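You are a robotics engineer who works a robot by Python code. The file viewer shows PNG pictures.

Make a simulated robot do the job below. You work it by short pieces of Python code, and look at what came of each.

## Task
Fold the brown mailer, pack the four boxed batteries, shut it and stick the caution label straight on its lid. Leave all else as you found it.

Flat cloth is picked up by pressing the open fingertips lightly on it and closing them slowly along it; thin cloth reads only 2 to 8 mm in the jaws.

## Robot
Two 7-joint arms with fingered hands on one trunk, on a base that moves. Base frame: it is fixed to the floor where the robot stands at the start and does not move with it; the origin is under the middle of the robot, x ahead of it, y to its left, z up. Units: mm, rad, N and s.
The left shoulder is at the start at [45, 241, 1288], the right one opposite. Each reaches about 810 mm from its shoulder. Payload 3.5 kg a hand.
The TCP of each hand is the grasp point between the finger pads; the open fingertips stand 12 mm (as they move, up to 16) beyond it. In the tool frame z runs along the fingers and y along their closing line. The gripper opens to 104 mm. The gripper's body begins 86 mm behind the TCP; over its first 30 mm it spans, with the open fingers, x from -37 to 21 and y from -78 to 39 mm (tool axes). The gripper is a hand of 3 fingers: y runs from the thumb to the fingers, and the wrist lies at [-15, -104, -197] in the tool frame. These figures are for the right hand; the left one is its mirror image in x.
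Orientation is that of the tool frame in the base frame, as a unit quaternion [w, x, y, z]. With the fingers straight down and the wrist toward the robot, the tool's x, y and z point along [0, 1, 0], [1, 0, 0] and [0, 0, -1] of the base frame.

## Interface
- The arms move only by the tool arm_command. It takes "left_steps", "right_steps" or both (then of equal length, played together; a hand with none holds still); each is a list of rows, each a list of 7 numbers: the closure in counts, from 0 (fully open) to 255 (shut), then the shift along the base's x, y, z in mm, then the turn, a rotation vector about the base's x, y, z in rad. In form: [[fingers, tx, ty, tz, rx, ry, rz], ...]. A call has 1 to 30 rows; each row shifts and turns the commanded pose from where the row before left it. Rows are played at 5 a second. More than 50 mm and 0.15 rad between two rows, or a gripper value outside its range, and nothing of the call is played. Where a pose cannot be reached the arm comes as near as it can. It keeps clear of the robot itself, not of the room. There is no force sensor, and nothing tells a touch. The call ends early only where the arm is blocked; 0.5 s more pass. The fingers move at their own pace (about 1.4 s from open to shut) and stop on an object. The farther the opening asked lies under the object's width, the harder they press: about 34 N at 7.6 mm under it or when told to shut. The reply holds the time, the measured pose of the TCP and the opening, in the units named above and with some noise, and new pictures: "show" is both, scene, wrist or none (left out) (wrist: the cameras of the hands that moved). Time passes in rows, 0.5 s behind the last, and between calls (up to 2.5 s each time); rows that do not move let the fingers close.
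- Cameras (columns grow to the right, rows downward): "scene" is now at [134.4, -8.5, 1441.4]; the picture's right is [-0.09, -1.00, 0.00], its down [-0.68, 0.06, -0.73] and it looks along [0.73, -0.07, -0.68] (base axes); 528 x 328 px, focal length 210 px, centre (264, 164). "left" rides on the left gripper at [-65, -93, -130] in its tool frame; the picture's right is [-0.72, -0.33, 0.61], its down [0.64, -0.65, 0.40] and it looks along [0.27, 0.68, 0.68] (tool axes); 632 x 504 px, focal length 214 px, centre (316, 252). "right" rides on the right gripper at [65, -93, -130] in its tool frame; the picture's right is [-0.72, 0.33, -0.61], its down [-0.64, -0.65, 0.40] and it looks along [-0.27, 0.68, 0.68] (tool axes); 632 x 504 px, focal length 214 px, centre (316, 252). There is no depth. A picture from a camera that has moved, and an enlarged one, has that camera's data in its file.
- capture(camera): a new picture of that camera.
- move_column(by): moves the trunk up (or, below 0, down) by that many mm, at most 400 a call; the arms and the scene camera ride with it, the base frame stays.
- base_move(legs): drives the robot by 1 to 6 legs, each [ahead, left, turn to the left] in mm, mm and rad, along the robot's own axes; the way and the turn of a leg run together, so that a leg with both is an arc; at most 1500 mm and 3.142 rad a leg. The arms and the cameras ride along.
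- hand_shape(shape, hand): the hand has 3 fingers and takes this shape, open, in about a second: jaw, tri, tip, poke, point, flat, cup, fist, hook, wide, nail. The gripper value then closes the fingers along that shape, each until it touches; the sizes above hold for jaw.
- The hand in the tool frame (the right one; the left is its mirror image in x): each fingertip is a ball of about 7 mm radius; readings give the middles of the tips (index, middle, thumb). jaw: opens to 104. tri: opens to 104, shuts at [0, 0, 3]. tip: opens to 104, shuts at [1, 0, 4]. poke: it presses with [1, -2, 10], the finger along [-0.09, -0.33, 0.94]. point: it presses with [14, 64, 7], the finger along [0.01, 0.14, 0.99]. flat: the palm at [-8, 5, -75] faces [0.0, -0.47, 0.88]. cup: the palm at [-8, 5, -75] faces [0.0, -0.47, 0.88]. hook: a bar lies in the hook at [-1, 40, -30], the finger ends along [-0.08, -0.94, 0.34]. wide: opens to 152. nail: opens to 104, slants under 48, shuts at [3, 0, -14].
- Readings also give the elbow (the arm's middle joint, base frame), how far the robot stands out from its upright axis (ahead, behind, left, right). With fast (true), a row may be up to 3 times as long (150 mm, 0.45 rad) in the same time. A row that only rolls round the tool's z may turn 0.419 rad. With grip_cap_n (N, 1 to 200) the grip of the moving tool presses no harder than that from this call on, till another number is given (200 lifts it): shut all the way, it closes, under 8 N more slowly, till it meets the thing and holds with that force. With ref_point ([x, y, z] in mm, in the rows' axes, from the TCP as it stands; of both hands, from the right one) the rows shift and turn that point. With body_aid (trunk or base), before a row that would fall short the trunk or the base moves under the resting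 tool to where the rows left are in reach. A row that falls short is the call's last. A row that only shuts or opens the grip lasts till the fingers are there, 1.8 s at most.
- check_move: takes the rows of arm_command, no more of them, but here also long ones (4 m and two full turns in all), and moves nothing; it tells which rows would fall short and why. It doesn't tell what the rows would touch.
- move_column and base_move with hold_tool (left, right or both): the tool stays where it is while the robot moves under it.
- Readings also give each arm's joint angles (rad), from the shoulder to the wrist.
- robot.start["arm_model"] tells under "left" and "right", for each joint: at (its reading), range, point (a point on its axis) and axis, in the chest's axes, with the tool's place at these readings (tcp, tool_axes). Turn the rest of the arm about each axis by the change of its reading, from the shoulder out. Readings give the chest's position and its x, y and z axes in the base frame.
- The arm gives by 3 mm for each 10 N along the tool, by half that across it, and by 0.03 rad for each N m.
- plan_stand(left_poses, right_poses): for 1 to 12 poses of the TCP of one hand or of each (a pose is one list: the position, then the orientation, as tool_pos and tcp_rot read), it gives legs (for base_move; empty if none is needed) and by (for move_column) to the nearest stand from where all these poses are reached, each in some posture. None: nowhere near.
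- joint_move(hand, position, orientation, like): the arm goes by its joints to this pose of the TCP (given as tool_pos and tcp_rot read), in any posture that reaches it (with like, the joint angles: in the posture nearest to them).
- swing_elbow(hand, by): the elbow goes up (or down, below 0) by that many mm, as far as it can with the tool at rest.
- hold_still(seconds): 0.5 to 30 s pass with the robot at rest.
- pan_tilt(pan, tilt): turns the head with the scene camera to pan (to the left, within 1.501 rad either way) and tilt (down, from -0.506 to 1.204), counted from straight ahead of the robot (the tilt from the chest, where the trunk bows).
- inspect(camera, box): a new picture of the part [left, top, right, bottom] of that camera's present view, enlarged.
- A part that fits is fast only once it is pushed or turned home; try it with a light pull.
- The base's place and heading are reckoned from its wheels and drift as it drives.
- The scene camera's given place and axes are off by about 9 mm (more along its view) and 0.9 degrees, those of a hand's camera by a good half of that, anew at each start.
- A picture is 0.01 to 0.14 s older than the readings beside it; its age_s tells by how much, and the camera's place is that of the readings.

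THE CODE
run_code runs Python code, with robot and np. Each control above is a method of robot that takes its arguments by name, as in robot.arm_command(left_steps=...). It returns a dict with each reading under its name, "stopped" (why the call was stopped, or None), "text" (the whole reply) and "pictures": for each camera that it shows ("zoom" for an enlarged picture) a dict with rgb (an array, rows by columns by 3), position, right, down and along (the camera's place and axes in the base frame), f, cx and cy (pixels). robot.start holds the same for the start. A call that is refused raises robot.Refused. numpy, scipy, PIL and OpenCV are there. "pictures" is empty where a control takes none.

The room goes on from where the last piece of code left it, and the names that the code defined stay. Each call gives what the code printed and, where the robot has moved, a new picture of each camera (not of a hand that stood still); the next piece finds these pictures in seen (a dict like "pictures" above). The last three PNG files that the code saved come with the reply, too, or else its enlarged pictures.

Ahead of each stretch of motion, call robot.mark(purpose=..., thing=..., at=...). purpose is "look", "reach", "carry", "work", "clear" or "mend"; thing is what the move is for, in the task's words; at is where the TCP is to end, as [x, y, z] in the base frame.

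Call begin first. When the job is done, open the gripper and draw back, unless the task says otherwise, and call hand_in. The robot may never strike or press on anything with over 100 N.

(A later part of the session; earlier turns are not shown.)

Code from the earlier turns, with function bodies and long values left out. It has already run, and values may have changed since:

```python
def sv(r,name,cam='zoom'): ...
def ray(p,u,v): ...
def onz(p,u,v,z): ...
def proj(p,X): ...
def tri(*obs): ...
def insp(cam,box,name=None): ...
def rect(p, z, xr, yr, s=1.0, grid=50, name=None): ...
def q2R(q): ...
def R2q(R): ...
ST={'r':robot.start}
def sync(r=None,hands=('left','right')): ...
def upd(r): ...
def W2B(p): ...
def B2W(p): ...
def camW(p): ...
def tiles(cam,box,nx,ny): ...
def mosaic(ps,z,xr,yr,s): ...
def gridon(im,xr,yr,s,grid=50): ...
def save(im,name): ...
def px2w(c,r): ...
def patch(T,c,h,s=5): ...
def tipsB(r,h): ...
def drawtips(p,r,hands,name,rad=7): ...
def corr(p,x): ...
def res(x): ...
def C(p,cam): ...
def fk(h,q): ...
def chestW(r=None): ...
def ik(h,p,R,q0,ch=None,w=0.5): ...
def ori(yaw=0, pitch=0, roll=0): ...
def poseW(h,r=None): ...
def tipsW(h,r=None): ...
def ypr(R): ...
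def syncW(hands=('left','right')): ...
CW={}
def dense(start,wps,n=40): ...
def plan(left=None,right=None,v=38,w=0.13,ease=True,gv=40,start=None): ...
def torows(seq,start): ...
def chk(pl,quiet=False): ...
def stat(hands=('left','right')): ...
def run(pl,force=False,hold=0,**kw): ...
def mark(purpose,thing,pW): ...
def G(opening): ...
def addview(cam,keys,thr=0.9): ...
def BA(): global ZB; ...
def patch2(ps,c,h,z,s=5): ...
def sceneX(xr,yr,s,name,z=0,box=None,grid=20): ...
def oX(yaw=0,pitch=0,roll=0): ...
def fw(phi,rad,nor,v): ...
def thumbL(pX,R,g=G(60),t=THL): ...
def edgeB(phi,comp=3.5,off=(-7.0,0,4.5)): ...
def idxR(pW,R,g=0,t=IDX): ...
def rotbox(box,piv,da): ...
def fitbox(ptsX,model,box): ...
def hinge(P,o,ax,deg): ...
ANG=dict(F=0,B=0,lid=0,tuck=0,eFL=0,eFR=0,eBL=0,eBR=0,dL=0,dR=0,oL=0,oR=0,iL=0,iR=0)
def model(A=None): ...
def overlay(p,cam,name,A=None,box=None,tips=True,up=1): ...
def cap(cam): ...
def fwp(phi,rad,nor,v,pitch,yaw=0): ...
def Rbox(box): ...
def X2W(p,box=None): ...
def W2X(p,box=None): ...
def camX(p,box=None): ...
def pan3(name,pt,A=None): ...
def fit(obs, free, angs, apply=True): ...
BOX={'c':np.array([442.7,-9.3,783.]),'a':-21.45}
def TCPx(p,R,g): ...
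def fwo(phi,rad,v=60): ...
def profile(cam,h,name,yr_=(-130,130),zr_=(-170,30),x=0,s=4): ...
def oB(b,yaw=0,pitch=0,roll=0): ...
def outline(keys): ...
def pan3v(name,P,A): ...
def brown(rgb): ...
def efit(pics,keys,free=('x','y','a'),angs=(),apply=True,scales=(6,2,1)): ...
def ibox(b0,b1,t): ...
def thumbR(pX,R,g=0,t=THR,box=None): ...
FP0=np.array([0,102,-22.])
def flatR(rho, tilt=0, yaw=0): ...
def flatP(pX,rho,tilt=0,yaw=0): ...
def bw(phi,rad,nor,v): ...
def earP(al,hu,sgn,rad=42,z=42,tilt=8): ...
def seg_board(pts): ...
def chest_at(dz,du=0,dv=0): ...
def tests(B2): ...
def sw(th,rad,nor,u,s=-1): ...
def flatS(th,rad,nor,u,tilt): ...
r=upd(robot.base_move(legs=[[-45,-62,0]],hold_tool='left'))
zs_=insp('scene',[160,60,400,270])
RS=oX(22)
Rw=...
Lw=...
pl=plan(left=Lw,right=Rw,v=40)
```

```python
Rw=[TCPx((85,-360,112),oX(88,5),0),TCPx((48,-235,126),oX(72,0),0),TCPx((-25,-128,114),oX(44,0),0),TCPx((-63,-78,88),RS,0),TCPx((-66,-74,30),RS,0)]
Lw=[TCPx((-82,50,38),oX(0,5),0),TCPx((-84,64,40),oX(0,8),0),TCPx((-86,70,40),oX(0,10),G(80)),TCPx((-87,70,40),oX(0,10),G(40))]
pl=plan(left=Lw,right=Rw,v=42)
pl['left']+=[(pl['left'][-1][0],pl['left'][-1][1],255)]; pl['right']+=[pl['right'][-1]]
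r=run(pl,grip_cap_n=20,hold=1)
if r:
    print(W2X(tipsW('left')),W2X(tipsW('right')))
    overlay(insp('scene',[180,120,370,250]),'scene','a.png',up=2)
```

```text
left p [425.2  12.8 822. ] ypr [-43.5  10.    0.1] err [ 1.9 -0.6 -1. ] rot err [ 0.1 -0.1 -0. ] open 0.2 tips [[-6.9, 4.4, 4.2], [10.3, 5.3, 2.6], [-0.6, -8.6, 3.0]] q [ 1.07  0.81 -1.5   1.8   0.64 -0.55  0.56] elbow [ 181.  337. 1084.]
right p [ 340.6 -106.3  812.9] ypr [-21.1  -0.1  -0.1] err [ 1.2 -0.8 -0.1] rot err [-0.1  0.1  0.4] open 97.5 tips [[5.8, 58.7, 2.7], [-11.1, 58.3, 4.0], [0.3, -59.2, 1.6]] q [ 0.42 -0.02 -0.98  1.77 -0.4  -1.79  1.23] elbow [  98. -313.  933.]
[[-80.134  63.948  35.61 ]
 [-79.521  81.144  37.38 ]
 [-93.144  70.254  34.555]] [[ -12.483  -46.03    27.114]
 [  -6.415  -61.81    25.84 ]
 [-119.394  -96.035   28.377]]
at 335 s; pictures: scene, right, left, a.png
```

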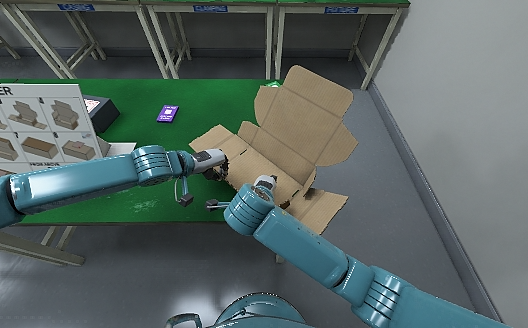

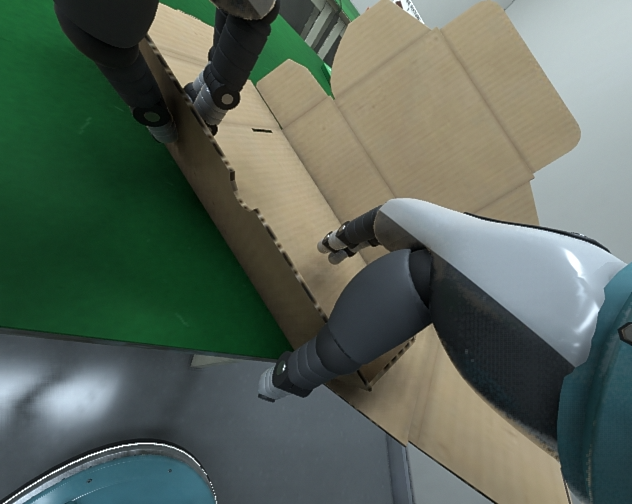

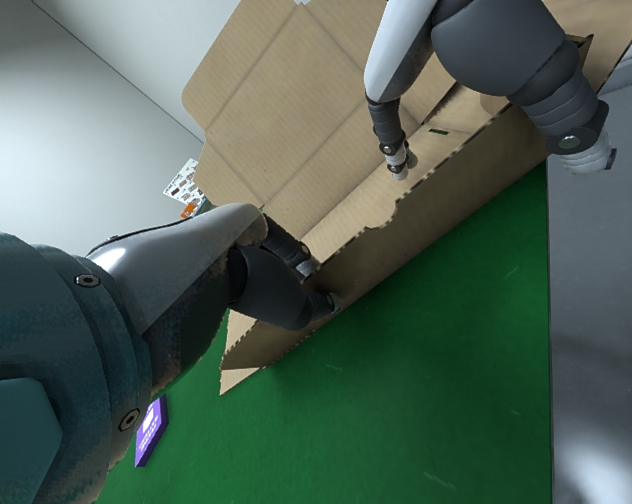

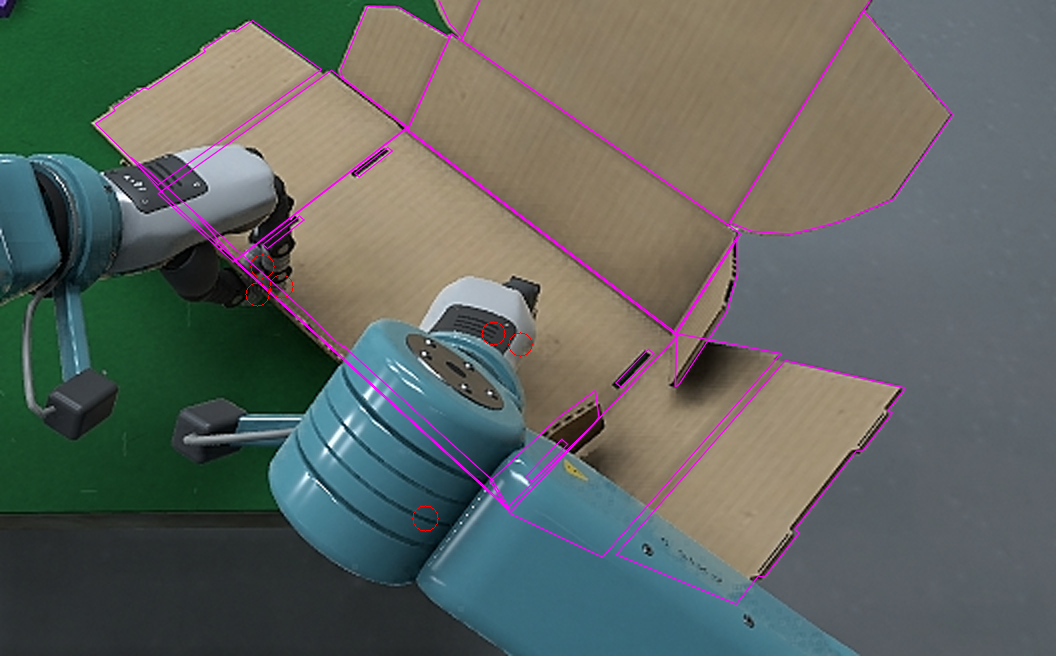

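```python
print(BOX,ANG)
print(ST['r']['text'])
stat()
```

```text
{'c': array([438.181, -97.254, 783.   ]), 'a': -43.50629796337161, 'rx': 0, 'ry': 0} {'F': 77, 'B': 54.00970510728826, 'lid': 0, 'tuck': 0, 'eFL': 0, 'eFR': 85, 'eBL': 0, 'eBR': 65, 'dL': 0, 'dR': 0, 'oL': 0, 'oR': 41, 'iL': 0, 'iR': 0}
time_s: 334.1
left_tool_pos: [578.3, -464.5, 822.0]
left_tcp_rot: [0.075, 0.866, 0.493, 0.044]
left_opening: 0.2
left_shape: jaw
left_fingertips: [[-6.9, 4.4, 4.2], [10.3, 5.3, 2.6], [-0.6, -8.6, 3.0]]
left_joint angles: [1.066, 0.808, -1.497, 1.805, 0.642, -0.55, 0.557]
left_elbow: [268.6, -202.3, 1084.2]
right_tool_pos: [522.3, -599.4, 812.9]
right_tcp_rot: [0.0, 0.756, 0.654, -0.001]
right_opening: 97.5
right_shape: jaw
right_fingertips: [[5.8, 58.7, 2.7], [-11.1, 58.3, 4.0], [0.3, -59.2, 1.6]]
right_joint angles: [0.422, -0.017, -0.983, 1.772, -0.396, -1.789, 1.232]
right_elbow: [331.9, -854.7, 933.3]
left joints allow a turn about the tool's z of: [0.175, -1.92]
right joints allow a turn about the tool's z of: [0.175, -4.538]
trunk travel left (down, up): [-312.0, 442.0]
robot x, y, heading: [121.3, -689.3, 0.221]
stands out: [537.0, 240.0, 504.0, 304.0]
chest position: [162.9, -677.9, 1217.4]
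chest axes: [[0.9681, 0.2212, -0.1178], [-0.2227, 0.9749, 0.0], [0.1149, 0.0263, 0.993]]
head pan, tilt: [0.002, 0.951]
left p [425.2  12.8 822. ] ypr [-43.5  10.    0.1] err [ 1.9 -0.6 -1. ] rot err [ 0.1 -0.1 -0. ] open 0.2 tips [[-6.9, 4.4, 4.2], [10.3, 5.3, 2.6], [-0.6, -8.6, 3.0]] q [ 1.07  0.81 -1.5   1.8   0.64 -0.55  0.56] elbow [ 181.  337. 1084.]
right p [ 340.6 -106.3  812.9] ypr [-21.1  -0.1  -0.1] err [ 1.2 -0.8 -0.1] rot err [-0.1  0.1  0.4] open 97.5 tips [[5.8, 58.7, 2.7], [-11.1, 58.3, 4.0], [0.3, -59.2, 1.6]] q [ 0.42 -0.02 -0.98  1.77 -0.4  -1.79  1.23] elbow [  98. -313.  933.]
at 335 s; pictures: none, as the robot has not moved
```

```python
ps=cap('scene'); pl_=cap('left'); pr_=cap('right')
overlay(ps,'scene','s.png',up=3)
overlay(pl_,'left','l.png',up=2)
overlay(pr_,'right','r.png',up=2)
import types
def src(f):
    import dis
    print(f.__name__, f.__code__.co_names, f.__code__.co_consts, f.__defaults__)
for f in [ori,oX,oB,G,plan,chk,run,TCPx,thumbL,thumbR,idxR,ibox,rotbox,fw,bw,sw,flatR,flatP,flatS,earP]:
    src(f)
```

```text
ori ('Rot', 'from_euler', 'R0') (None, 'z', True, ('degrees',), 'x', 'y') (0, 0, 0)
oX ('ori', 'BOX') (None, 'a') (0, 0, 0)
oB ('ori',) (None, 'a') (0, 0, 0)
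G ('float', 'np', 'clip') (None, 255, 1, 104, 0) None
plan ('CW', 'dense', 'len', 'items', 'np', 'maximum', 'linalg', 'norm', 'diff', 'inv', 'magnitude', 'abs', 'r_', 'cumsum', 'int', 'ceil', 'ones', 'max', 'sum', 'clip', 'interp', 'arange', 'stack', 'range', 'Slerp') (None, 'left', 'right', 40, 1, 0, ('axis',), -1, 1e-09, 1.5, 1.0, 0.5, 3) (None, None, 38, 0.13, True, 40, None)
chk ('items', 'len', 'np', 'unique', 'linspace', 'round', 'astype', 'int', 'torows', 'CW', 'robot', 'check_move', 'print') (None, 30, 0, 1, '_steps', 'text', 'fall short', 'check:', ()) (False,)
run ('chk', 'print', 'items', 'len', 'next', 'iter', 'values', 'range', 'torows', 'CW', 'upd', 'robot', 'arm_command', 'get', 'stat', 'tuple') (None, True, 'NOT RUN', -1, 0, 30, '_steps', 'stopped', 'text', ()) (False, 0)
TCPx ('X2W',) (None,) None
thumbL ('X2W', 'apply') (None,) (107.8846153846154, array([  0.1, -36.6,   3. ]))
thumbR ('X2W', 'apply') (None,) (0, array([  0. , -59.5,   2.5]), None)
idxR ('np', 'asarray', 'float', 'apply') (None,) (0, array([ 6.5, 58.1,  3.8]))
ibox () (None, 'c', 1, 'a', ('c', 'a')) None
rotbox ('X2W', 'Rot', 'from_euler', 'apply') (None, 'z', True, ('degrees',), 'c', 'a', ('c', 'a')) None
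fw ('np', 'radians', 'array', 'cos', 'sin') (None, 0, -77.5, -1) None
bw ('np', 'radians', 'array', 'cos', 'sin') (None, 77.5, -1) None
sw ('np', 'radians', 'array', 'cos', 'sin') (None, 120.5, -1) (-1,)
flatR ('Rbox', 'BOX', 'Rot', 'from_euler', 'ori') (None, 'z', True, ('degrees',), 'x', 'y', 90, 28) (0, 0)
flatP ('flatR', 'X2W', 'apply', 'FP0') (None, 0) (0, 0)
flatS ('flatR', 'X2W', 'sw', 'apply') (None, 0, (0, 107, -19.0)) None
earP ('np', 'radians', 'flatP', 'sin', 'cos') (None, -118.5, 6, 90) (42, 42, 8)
at 339 s; pictures: s.png, l.png, r.png
```

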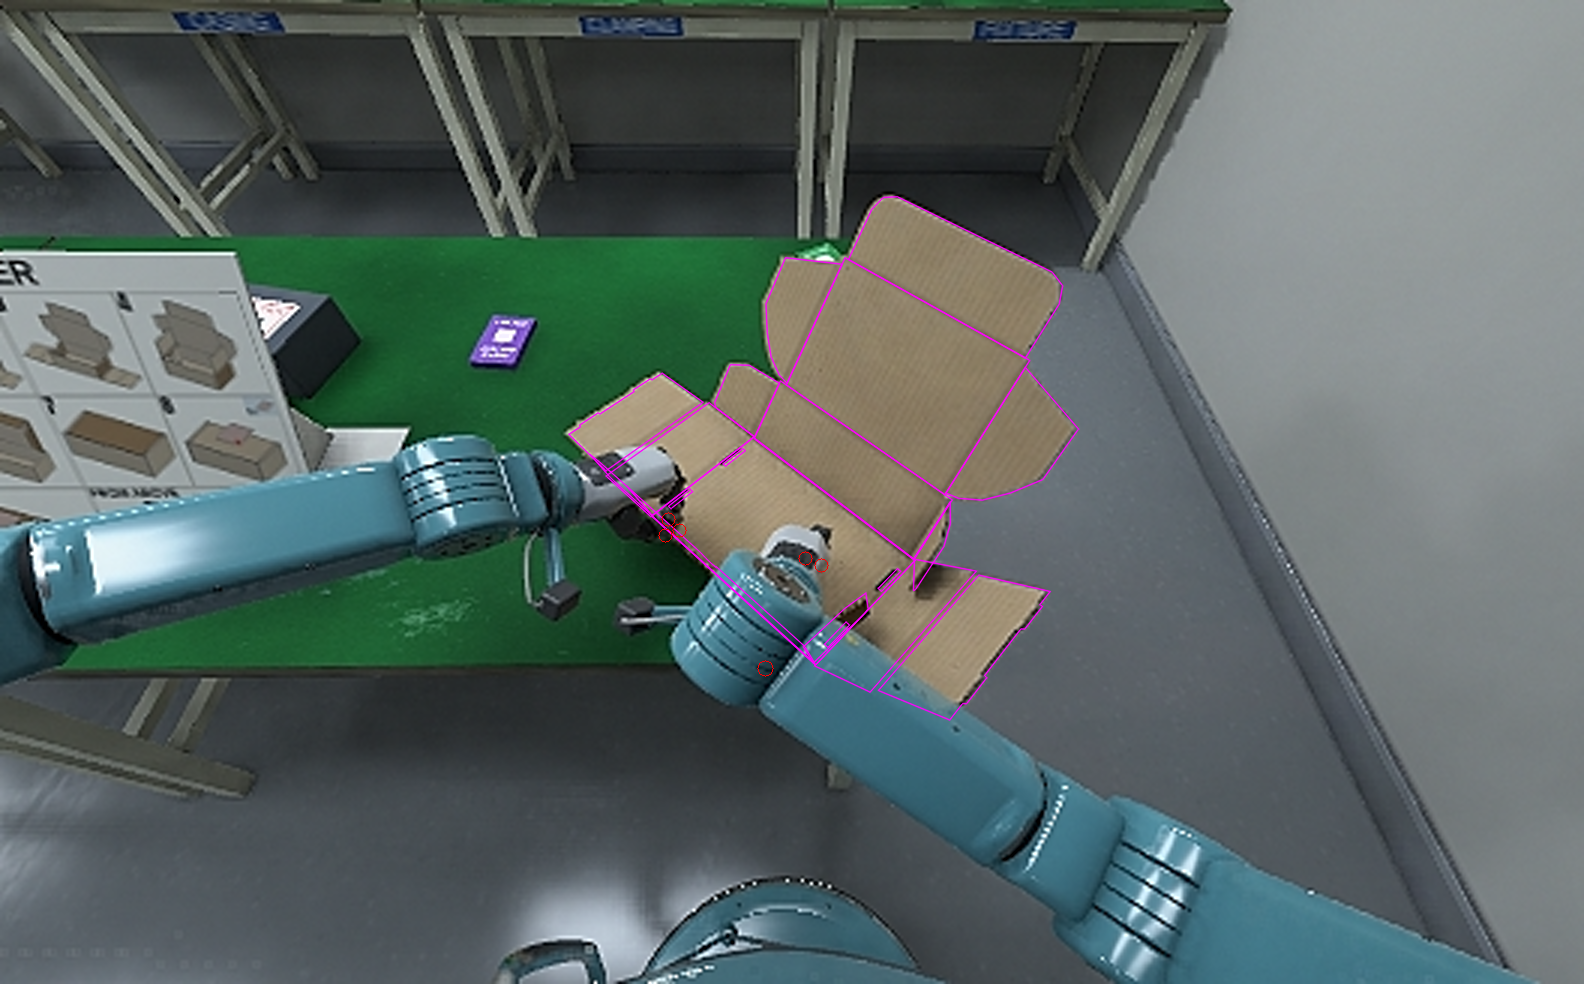

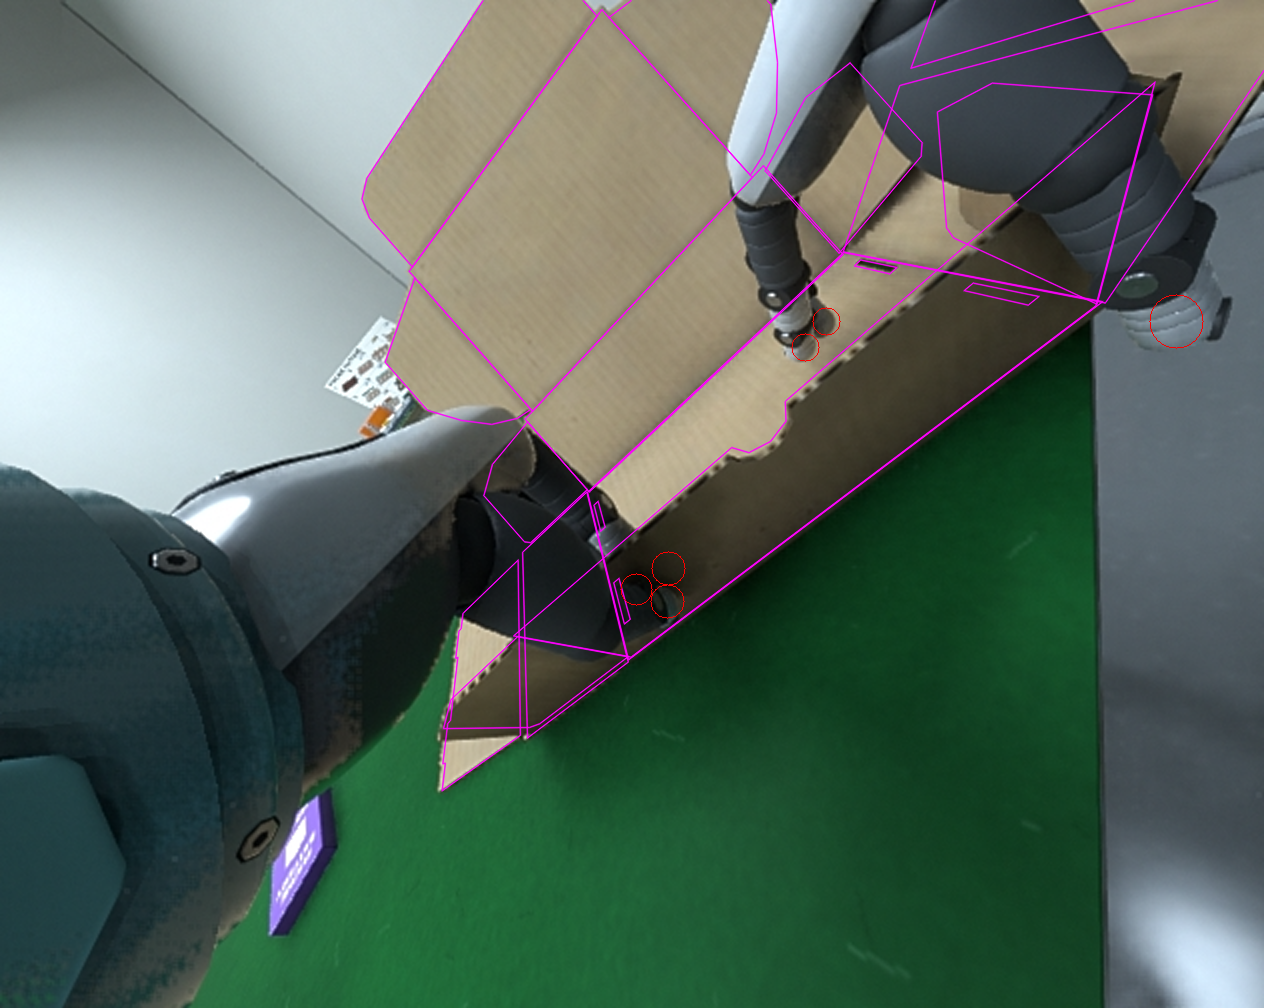

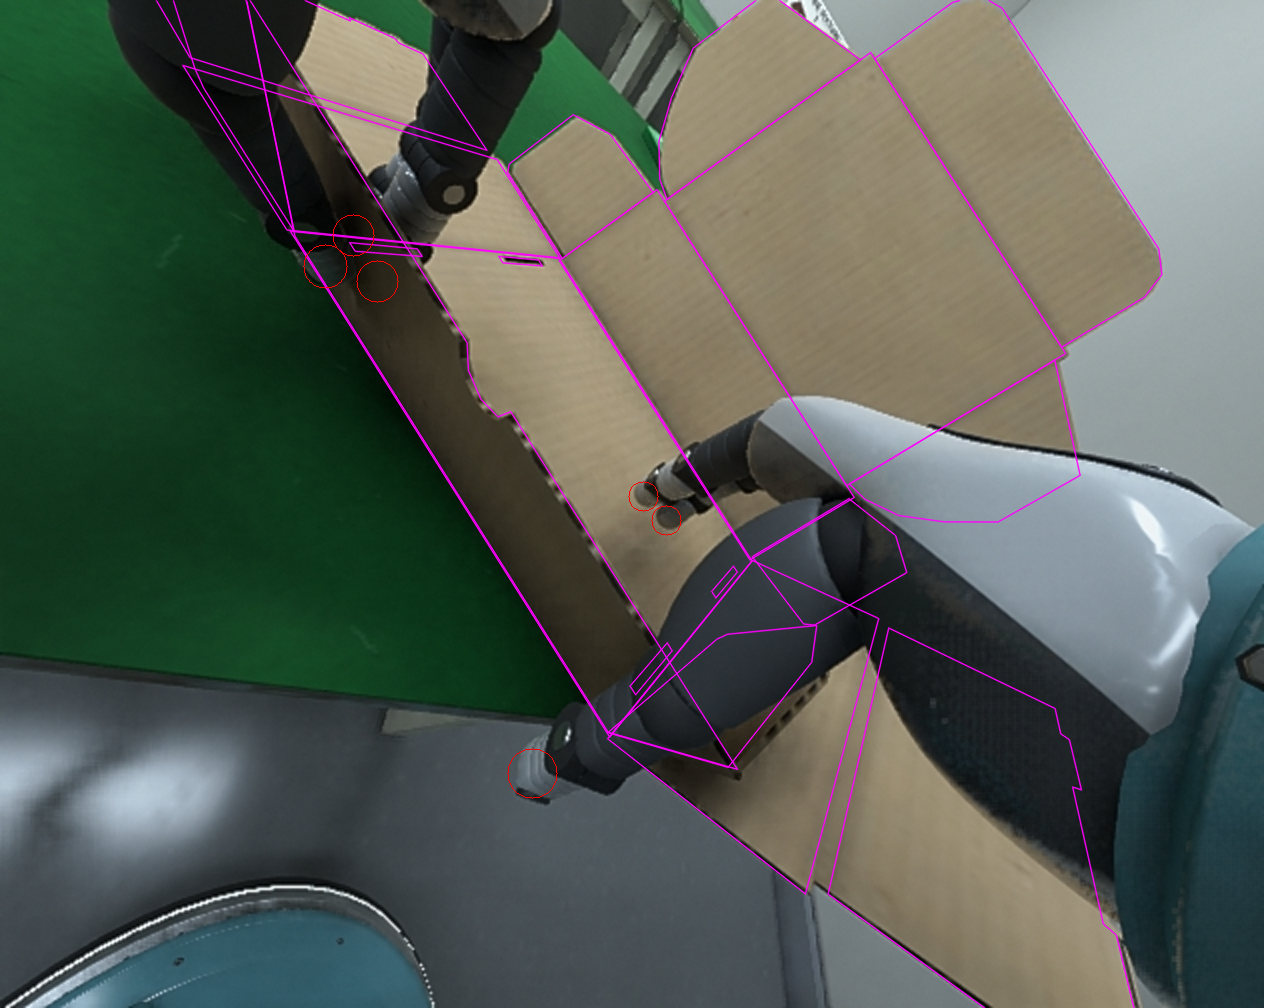

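```python
B1=dict(c=BOX['c'].copy(),a=BOX['a'])
B2={'c':np.array([372.,-103,783]),'a':5.}
def full(b): 
    d=dict(b); d.setdefault('rx',0); d.setdefault('ry',0); return d
print(CW)
print('L in X',W2X(CW['left'][0] if isinstance(CW['left'],(list,tuple)) else CW['left']['p']))
L=[];Rr=[]
for t in np.linspace(0,1,9)[1:]:
    b=full(ibox(B1,B2,t))
    s=min(1,t*4)
    L.append((X2W([-87+4*s,70,40],b),oB(b,0,10-3*s),255))
    Rr.append((X2W([-66+12*s,-74+2*s,30],b),oB(b,22,0),0))
pl=plan(left=L,right=Rr,v=22,w=0.07)
print({k:len(v) for k,v in pl.items()})
print(chk(pl))
print(L[-1][0],Rr[-1][0])
import inspect as _i
```

```text
{'left': (array([423.271,  13.411, 823.   ]), Rotation.from_matrix(array([[ 0.688,  0.714,  0.126],
                            [ 0.725, -0.678, -0.12 ],
                            [ 0.   ,  0.174, -0.985]])), 255), 'right': (array([ 339.367, -105.49 ,  813.   ]), Rotation.from_matrix(array([[ 0.367,  0.93 ,  0.   ],
                            [ 0.93 , -0.367,  0.   ],
                            [ 0.   ,  0.   , -1.   ]])), np.float64(0.0))}
L in X [-87.  70.  40.]
{'left': 14, 'right': 14}
check: every row is in reach
left fingertips at the last pose, as now bent (base frame): [[458.0, -551.0, 819.0], [455.0, -537.0, 820.0], [445.0, -550.0, 819.0]]
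right fingertips at the last pose, as now bent (base frame): [[564.0, -633.0, 810.0], [575.0, -646.0, 809.0], [478.0, -714.0, 812.0]]
True
[283.215 -40.5   823.   ] [ 324.481 -179.432  813.   ]
at 341 s; pictures: scene
```

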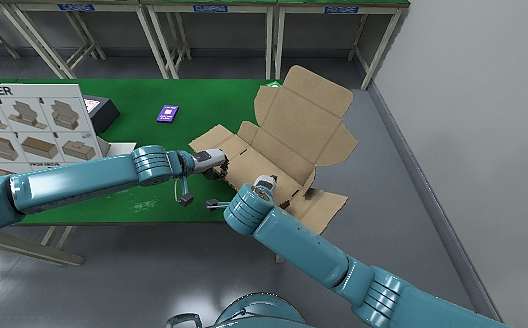

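```python
mark('work','turn the mailer by its front wall',L[-1][0])
run(pl,grip_cap_n=20)
BOX.update(c=B2['c'].copy(),a=B2['a']); ANG['F']=84
ps=cap('scene'); pl_=cap('left'); pr_=cap('right')
overlay(ps,'scene','s.png',up=3)
overlay(pl_,'left','l.png',up=2)
overlay(pr_,'right','r.png',up=2)
print(list(model().keys()))
```

```text
left p [284.7 -41.1 822.8] ypr [ 5.   7.  -0.1] err [ 1.5 -0.6 -0.2] rot err [-0.1 -0.   0. ] open 0.2 tips [[-5.0, 4.7, 4.2], [10.7, 5.6, 2.7], [-0.3, -7.3, 1.3]] q [ 0.58  0.43 -1.38  2.19 -0.24 -1.77  1.42] elbow [126. 236. 962.]
right p [ 323.1 -181.5  813.5] ypr [27.  -0.1  0.3] err [-1.4 -2.1  0.5] rot err [0.2 0.3 0. ] open 94.1 tips [[5.8, 58.7, 2.7], [-11.1, 58.3, 4.0], [0.2, -54.9, 2.7]] q [ 0.46  0.56 -0.96  2.12  0.24 -1.28  0.65] elbow [ 100. -483.  968.]
['base', 'F', 'B', 'lid', 'tuck', 'eFL', 'eBL', 'dL', 'oL', 'iL', 'sLB', 'sLF', 'eFR', 'eBR', 'dR', 'oR', 'iR', 'sRB', 'sRF']
at 348 s; pictures: scene, right, left, s.png, l.png, r.png
```

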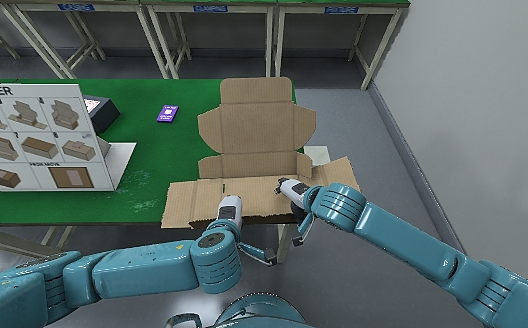

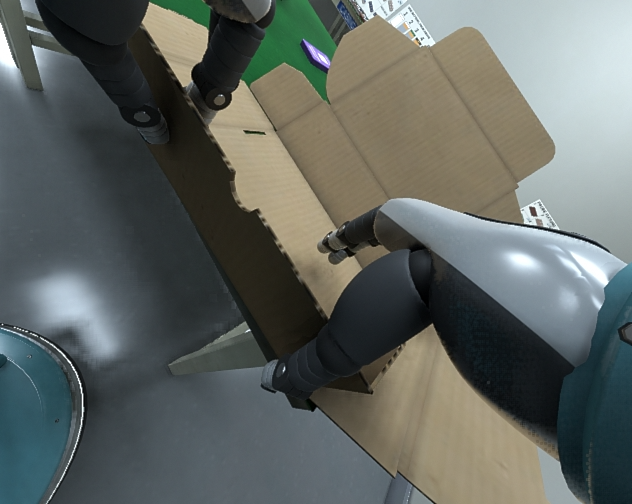

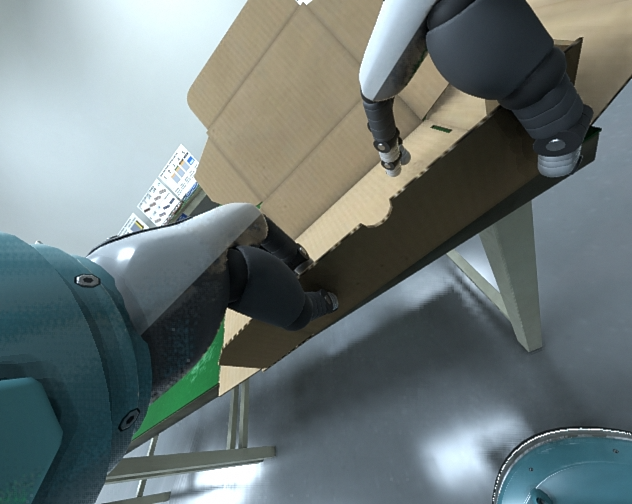

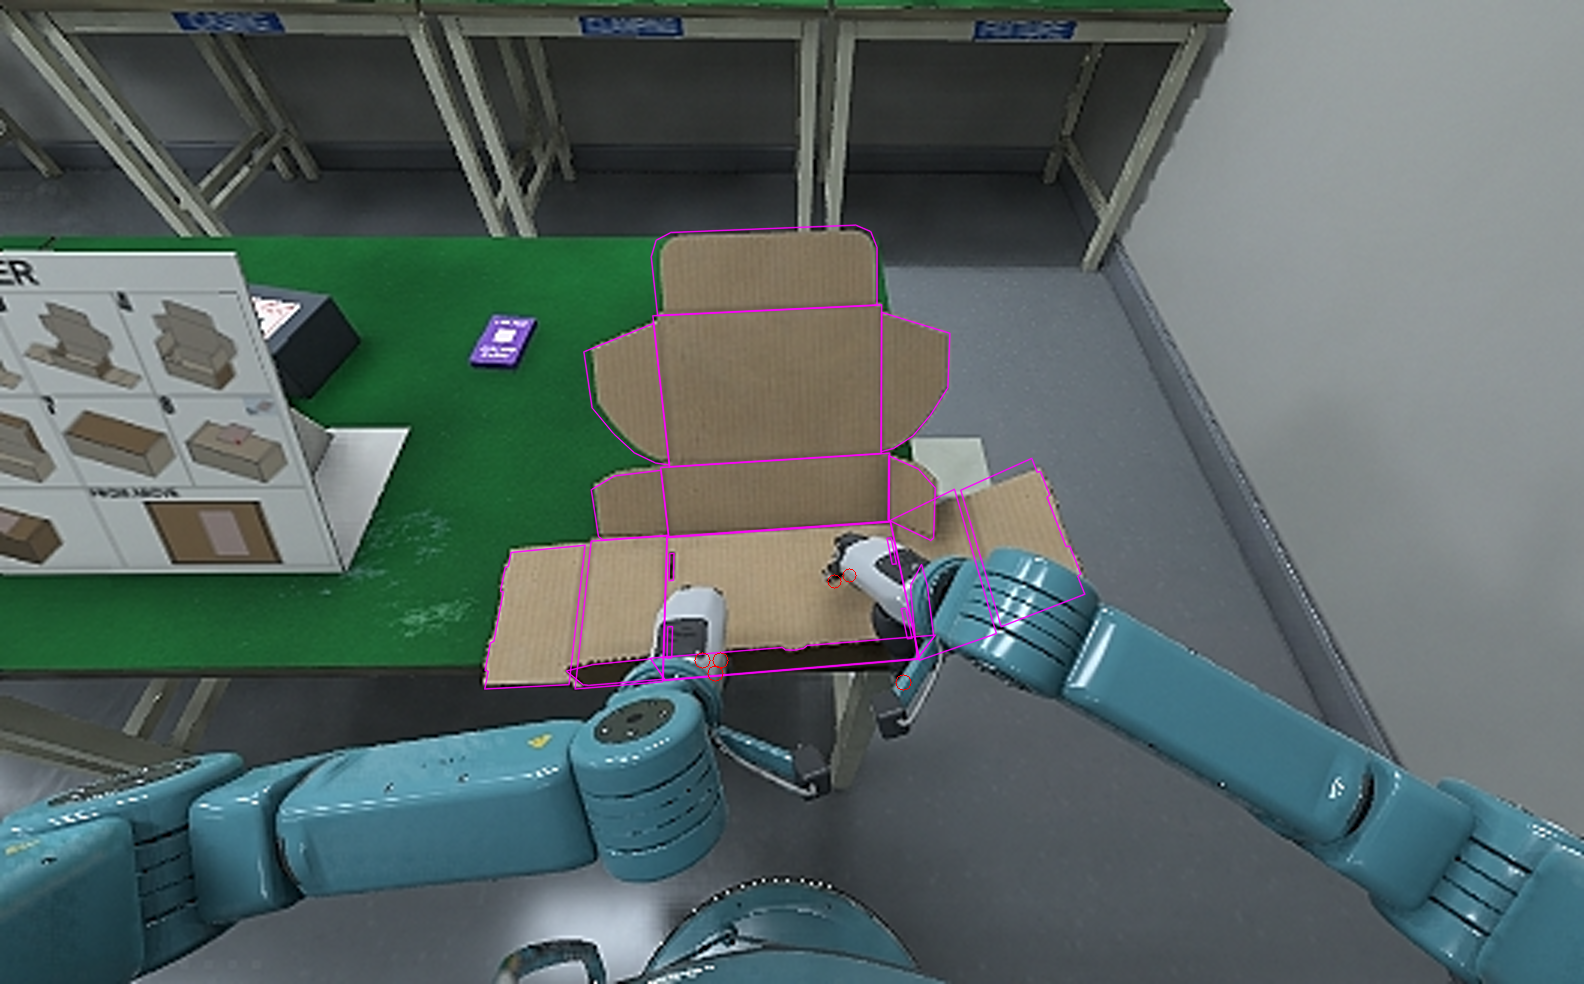

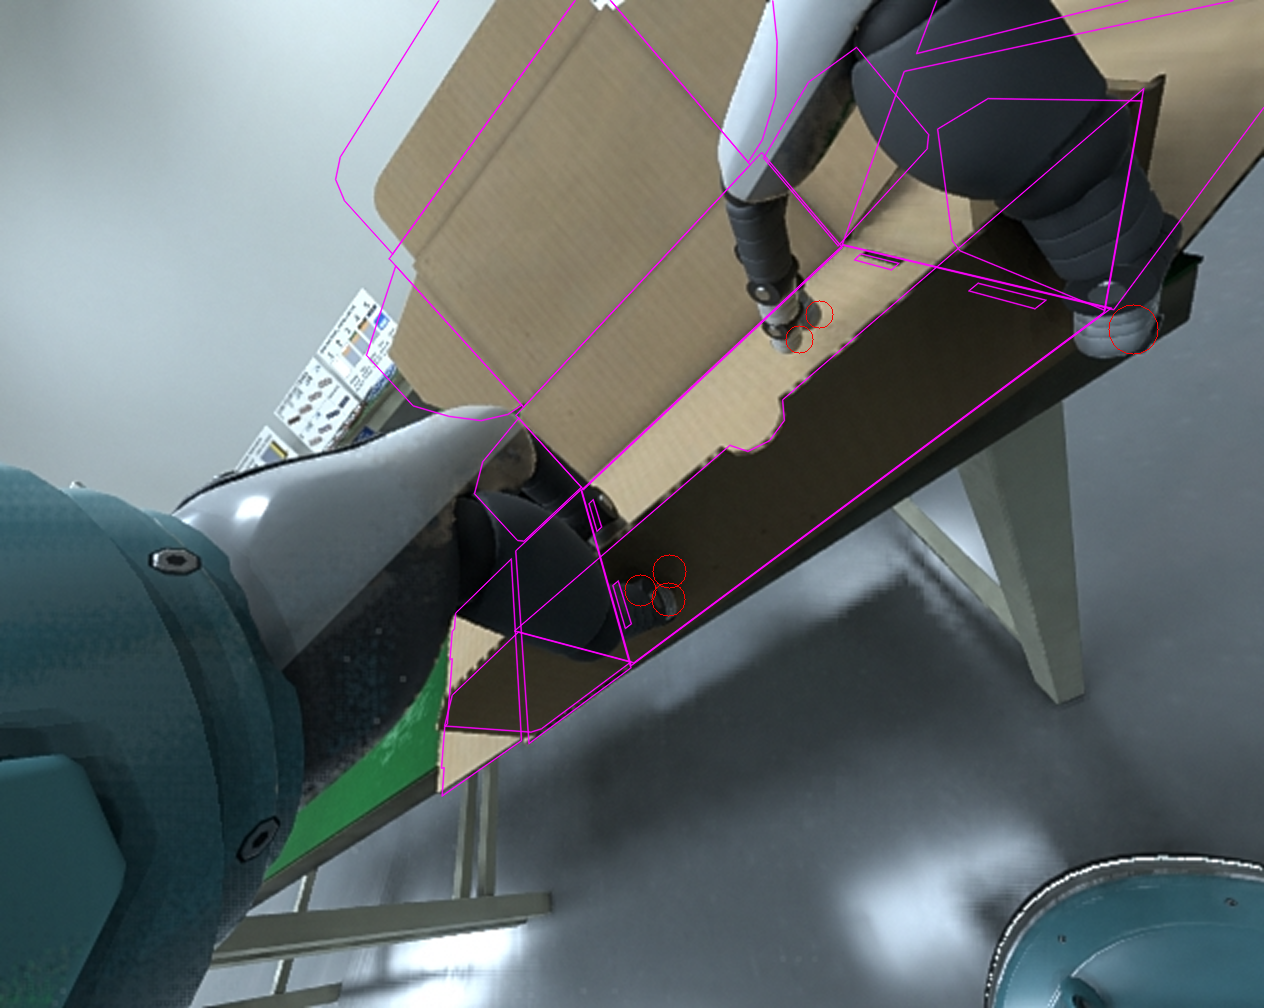

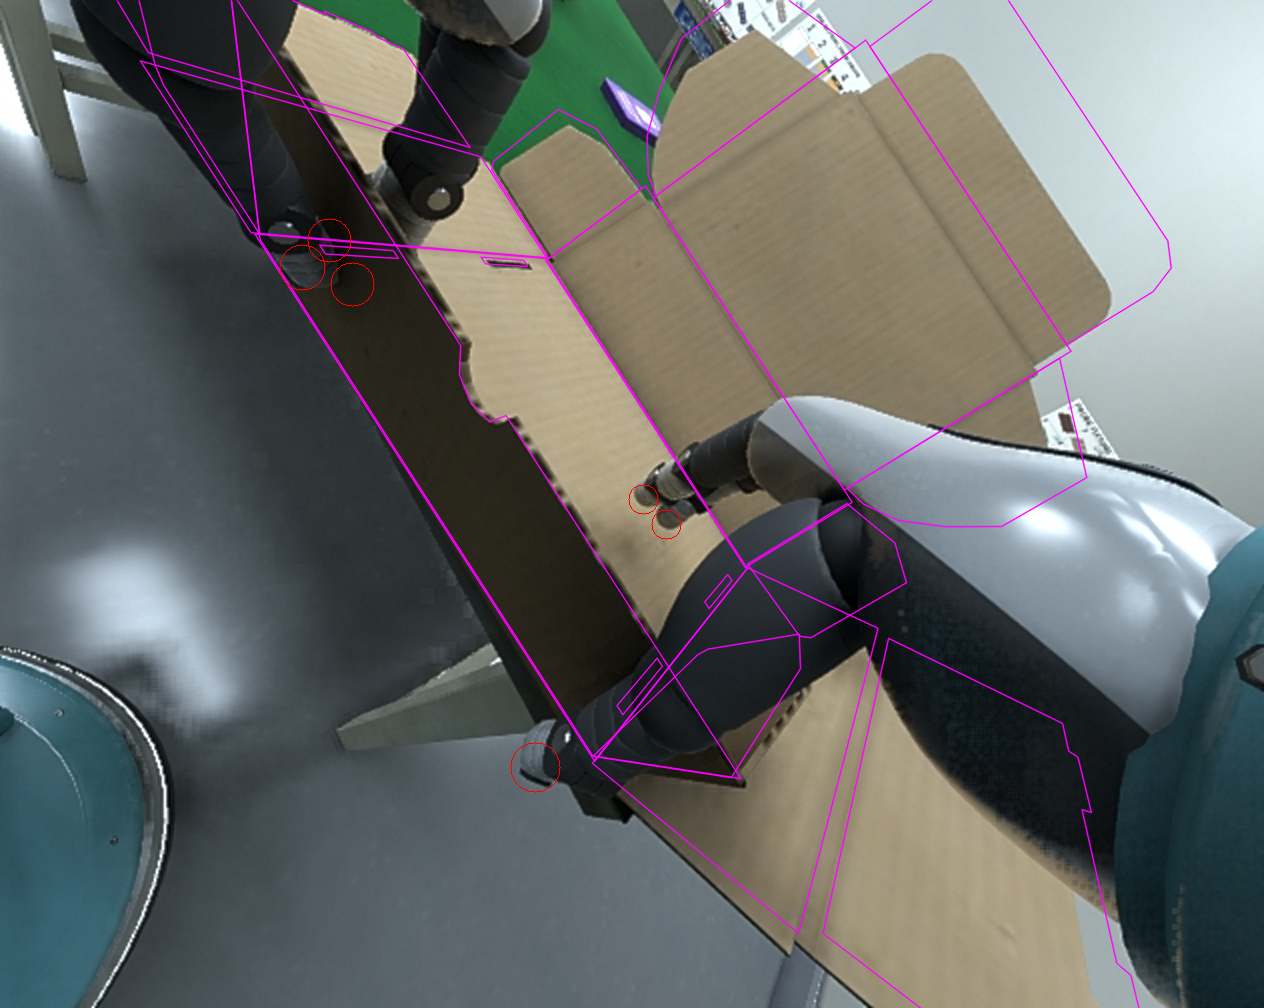

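```python
ANG['B']=46; ANG['oR']=38
print(efit([C(ps,'scene'),C(pr_,'right')],['lid','tuck','dL','eBL','iL','oL'],angs=('B',)))
print(BOX,ANG)
overlay(ps,'scene','s.png',up=3)
overlay(pr_,'right','r.png',up=2)
print(tipsW('right'),[W2X(t) for t in tipsW('right')])
for a in [0,45,90,135]:
    p,R,g=earP(a,77.5,1) if len(earP(a,77.5,1))==3 else (*earP(a,77.5,1),0)
    print(a,W2X(p).round(),(Rbox(BOX).inv()*R).as_matrix().round(2).T.tolist())
```

```text
Traceback (most recent call last):
  File "code75", line 2, in <module>
    print(efit([C(ps,'scene'),C(pr_,'right')],['lid','tuck','dL','eBL','iL','oL'],angs=('B',)))
          ~~~~^^^^^^^^^^^^^^^^^^^^^^^^^^^^^^^^^^^^^^^^^^^^^^^^^^^^^^^^^^^^^^^^^^^^^^^^^^^^^^^^
  File "code48", line 25, in efit
    E=outline(keys); DT=[]
  File "code48", line 14, in outline
    for l in L:
             ^
UnboundLocalError: cannot access local variable 'L' where it is not associated with a value
at 348 s; pictures: none, as the robot has not moved
```

```python
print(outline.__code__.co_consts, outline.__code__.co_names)
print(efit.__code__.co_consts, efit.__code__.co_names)
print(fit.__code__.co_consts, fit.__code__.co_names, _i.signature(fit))
M=model()
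for k in M: print(k,np.round(M[k]).tolist())
```

```text
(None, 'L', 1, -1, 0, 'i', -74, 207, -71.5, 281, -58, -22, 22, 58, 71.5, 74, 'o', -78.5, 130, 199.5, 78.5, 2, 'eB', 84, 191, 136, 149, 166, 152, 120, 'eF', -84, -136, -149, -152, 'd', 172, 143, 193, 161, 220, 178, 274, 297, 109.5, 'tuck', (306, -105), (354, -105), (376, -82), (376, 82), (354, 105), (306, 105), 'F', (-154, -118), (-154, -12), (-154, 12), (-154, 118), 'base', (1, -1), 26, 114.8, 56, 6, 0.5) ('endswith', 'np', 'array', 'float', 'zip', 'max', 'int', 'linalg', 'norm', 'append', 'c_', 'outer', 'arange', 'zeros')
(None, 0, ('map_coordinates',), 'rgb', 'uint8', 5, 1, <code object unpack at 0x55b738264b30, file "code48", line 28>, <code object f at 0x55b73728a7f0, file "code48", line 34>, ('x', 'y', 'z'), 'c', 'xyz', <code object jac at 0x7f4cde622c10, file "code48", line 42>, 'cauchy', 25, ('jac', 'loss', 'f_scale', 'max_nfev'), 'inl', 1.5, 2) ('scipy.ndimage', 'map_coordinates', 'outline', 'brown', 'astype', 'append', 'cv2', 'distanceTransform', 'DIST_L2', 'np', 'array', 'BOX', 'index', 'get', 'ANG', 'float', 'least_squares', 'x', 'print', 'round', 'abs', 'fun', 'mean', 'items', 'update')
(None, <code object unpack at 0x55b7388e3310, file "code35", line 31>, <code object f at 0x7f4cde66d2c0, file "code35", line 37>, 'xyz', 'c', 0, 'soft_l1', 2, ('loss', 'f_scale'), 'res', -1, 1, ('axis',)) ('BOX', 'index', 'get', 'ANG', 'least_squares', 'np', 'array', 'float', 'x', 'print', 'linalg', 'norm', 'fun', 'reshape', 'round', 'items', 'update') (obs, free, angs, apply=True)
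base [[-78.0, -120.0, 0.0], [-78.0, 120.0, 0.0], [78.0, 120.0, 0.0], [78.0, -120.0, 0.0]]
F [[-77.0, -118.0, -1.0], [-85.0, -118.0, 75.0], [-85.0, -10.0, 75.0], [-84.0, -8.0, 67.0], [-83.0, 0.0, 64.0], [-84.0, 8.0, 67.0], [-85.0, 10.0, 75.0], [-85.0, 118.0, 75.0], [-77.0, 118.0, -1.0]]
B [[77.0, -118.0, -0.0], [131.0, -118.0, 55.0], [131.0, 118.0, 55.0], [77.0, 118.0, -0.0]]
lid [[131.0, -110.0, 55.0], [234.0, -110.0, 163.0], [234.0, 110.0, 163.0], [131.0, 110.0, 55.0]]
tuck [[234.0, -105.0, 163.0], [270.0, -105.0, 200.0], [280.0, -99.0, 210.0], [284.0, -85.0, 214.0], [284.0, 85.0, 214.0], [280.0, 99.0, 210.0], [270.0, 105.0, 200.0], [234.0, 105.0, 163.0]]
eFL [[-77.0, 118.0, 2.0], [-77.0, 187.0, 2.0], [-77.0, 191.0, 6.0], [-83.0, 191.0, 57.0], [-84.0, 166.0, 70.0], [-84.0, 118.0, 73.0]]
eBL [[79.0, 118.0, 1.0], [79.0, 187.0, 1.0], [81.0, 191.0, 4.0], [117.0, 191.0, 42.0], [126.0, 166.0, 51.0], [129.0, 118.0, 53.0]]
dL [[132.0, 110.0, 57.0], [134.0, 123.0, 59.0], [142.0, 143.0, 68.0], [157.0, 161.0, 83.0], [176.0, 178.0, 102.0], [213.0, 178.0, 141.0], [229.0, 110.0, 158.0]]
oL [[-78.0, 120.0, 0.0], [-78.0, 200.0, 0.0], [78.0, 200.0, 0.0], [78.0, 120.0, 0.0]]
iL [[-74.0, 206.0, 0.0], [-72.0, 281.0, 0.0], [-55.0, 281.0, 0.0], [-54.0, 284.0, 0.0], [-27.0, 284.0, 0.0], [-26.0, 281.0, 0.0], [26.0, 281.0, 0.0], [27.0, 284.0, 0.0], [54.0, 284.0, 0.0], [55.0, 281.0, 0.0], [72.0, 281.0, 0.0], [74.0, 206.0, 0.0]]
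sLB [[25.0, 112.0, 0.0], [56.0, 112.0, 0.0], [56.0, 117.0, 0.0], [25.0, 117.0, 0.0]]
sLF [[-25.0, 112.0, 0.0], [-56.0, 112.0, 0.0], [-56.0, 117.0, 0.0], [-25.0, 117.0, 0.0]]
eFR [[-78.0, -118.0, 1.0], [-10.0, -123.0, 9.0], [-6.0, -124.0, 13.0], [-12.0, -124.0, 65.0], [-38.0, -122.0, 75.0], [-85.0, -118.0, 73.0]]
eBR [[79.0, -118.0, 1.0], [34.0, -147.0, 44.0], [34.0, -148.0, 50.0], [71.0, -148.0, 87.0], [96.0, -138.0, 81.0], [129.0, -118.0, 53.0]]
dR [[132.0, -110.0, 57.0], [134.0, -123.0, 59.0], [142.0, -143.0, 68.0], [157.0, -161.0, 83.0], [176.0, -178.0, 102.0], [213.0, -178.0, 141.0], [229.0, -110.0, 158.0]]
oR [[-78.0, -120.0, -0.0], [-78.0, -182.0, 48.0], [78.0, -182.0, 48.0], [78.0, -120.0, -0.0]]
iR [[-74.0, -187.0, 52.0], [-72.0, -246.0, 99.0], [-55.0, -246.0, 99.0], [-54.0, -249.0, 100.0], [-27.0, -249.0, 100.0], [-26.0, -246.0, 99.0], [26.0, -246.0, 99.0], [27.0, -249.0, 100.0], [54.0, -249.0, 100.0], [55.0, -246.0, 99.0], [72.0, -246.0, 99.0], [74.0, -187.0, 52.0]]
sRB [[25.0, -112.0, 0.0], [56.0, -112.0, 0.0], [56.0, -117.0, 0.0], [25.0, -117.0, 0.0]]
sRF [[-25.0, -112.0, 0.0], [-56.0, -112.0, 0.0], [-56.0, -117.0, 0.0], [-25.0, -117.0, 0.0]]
at 348 s; pictures: none, as the robot has not moved
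```

```python
print(efit([C(ps,'scene'),C(pr_,'right')],['tuck','dL','eBL','iL','oL'],angs=('B',)))
print(BOX,ANG)
overlay(ps,'scene','s.png',up=3)
overlay(pr_,'right','r.png',up=2)
print([W2X(t).round() for t in tipsW('right')])
for a in [0,45,90,135]:
    o=earP(a,77.5,1); p,R=o[0],o[1]
    print(a,W2X(p).round(),(Rbox(BOX).inv()*R).as_matrix().round(2).T.tolist(), W2X(p+R.apply(FP0)).round())
```

```text
inl 0.4 {'c': array([ 376.207, -108.67 ,  783.   ]), 'a': 5.464879062446971, 'rx': 0, 'ry': 0} {'B': 47.0}
None
{'c': array([ 376.207, -108.67 ,  783.   ]), 'a': 5.464879062446971, 'rx': 0, 'ry': 0} {'F': 84, 'B': 46.99605792389053, 'lid': 0, 'tuck': 0, 'eFL': 0, 'eFR': 85, 'eBL': 0, 'eBR': 65, 'dL': 0, 'dR': 0, 'oL': 0, 'oR': 38, 'iL': 0, 'iR': 0}
[array([ -7., -40.,  28.]), array([ -2., -56.,  26.]), array([-111.,  -87.,   28.])]
0 [  10. -245.   53.] [[0.0, 0.14, 0.99], [0.47, 0.87, -0.12], [-0.88, 0.46, -0.07]] [  78. -166.   42.]
45 [  40. -233.   53.] [[0.0, 0.14, 0.99], [0.47, 0.87, -0.12], [-0.88, 0.46, -0.07]] [ 107. -154.   42.]
90 [  52. -203.   53.] [[0.0, 0.14, 0.99], [0.47, 0.87, -0.12], [-0.88, 0.46, -0.07]] [ 119. -124.   42.]
135 [  40. -174.   53.] [[0.0, 0.14, 0.99], [0.47, 0.87, -0.12], [-0.88, 0.46, -0.07]] [107. -95.  42.]
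at 348 s; pictures: s.png, r.png
```

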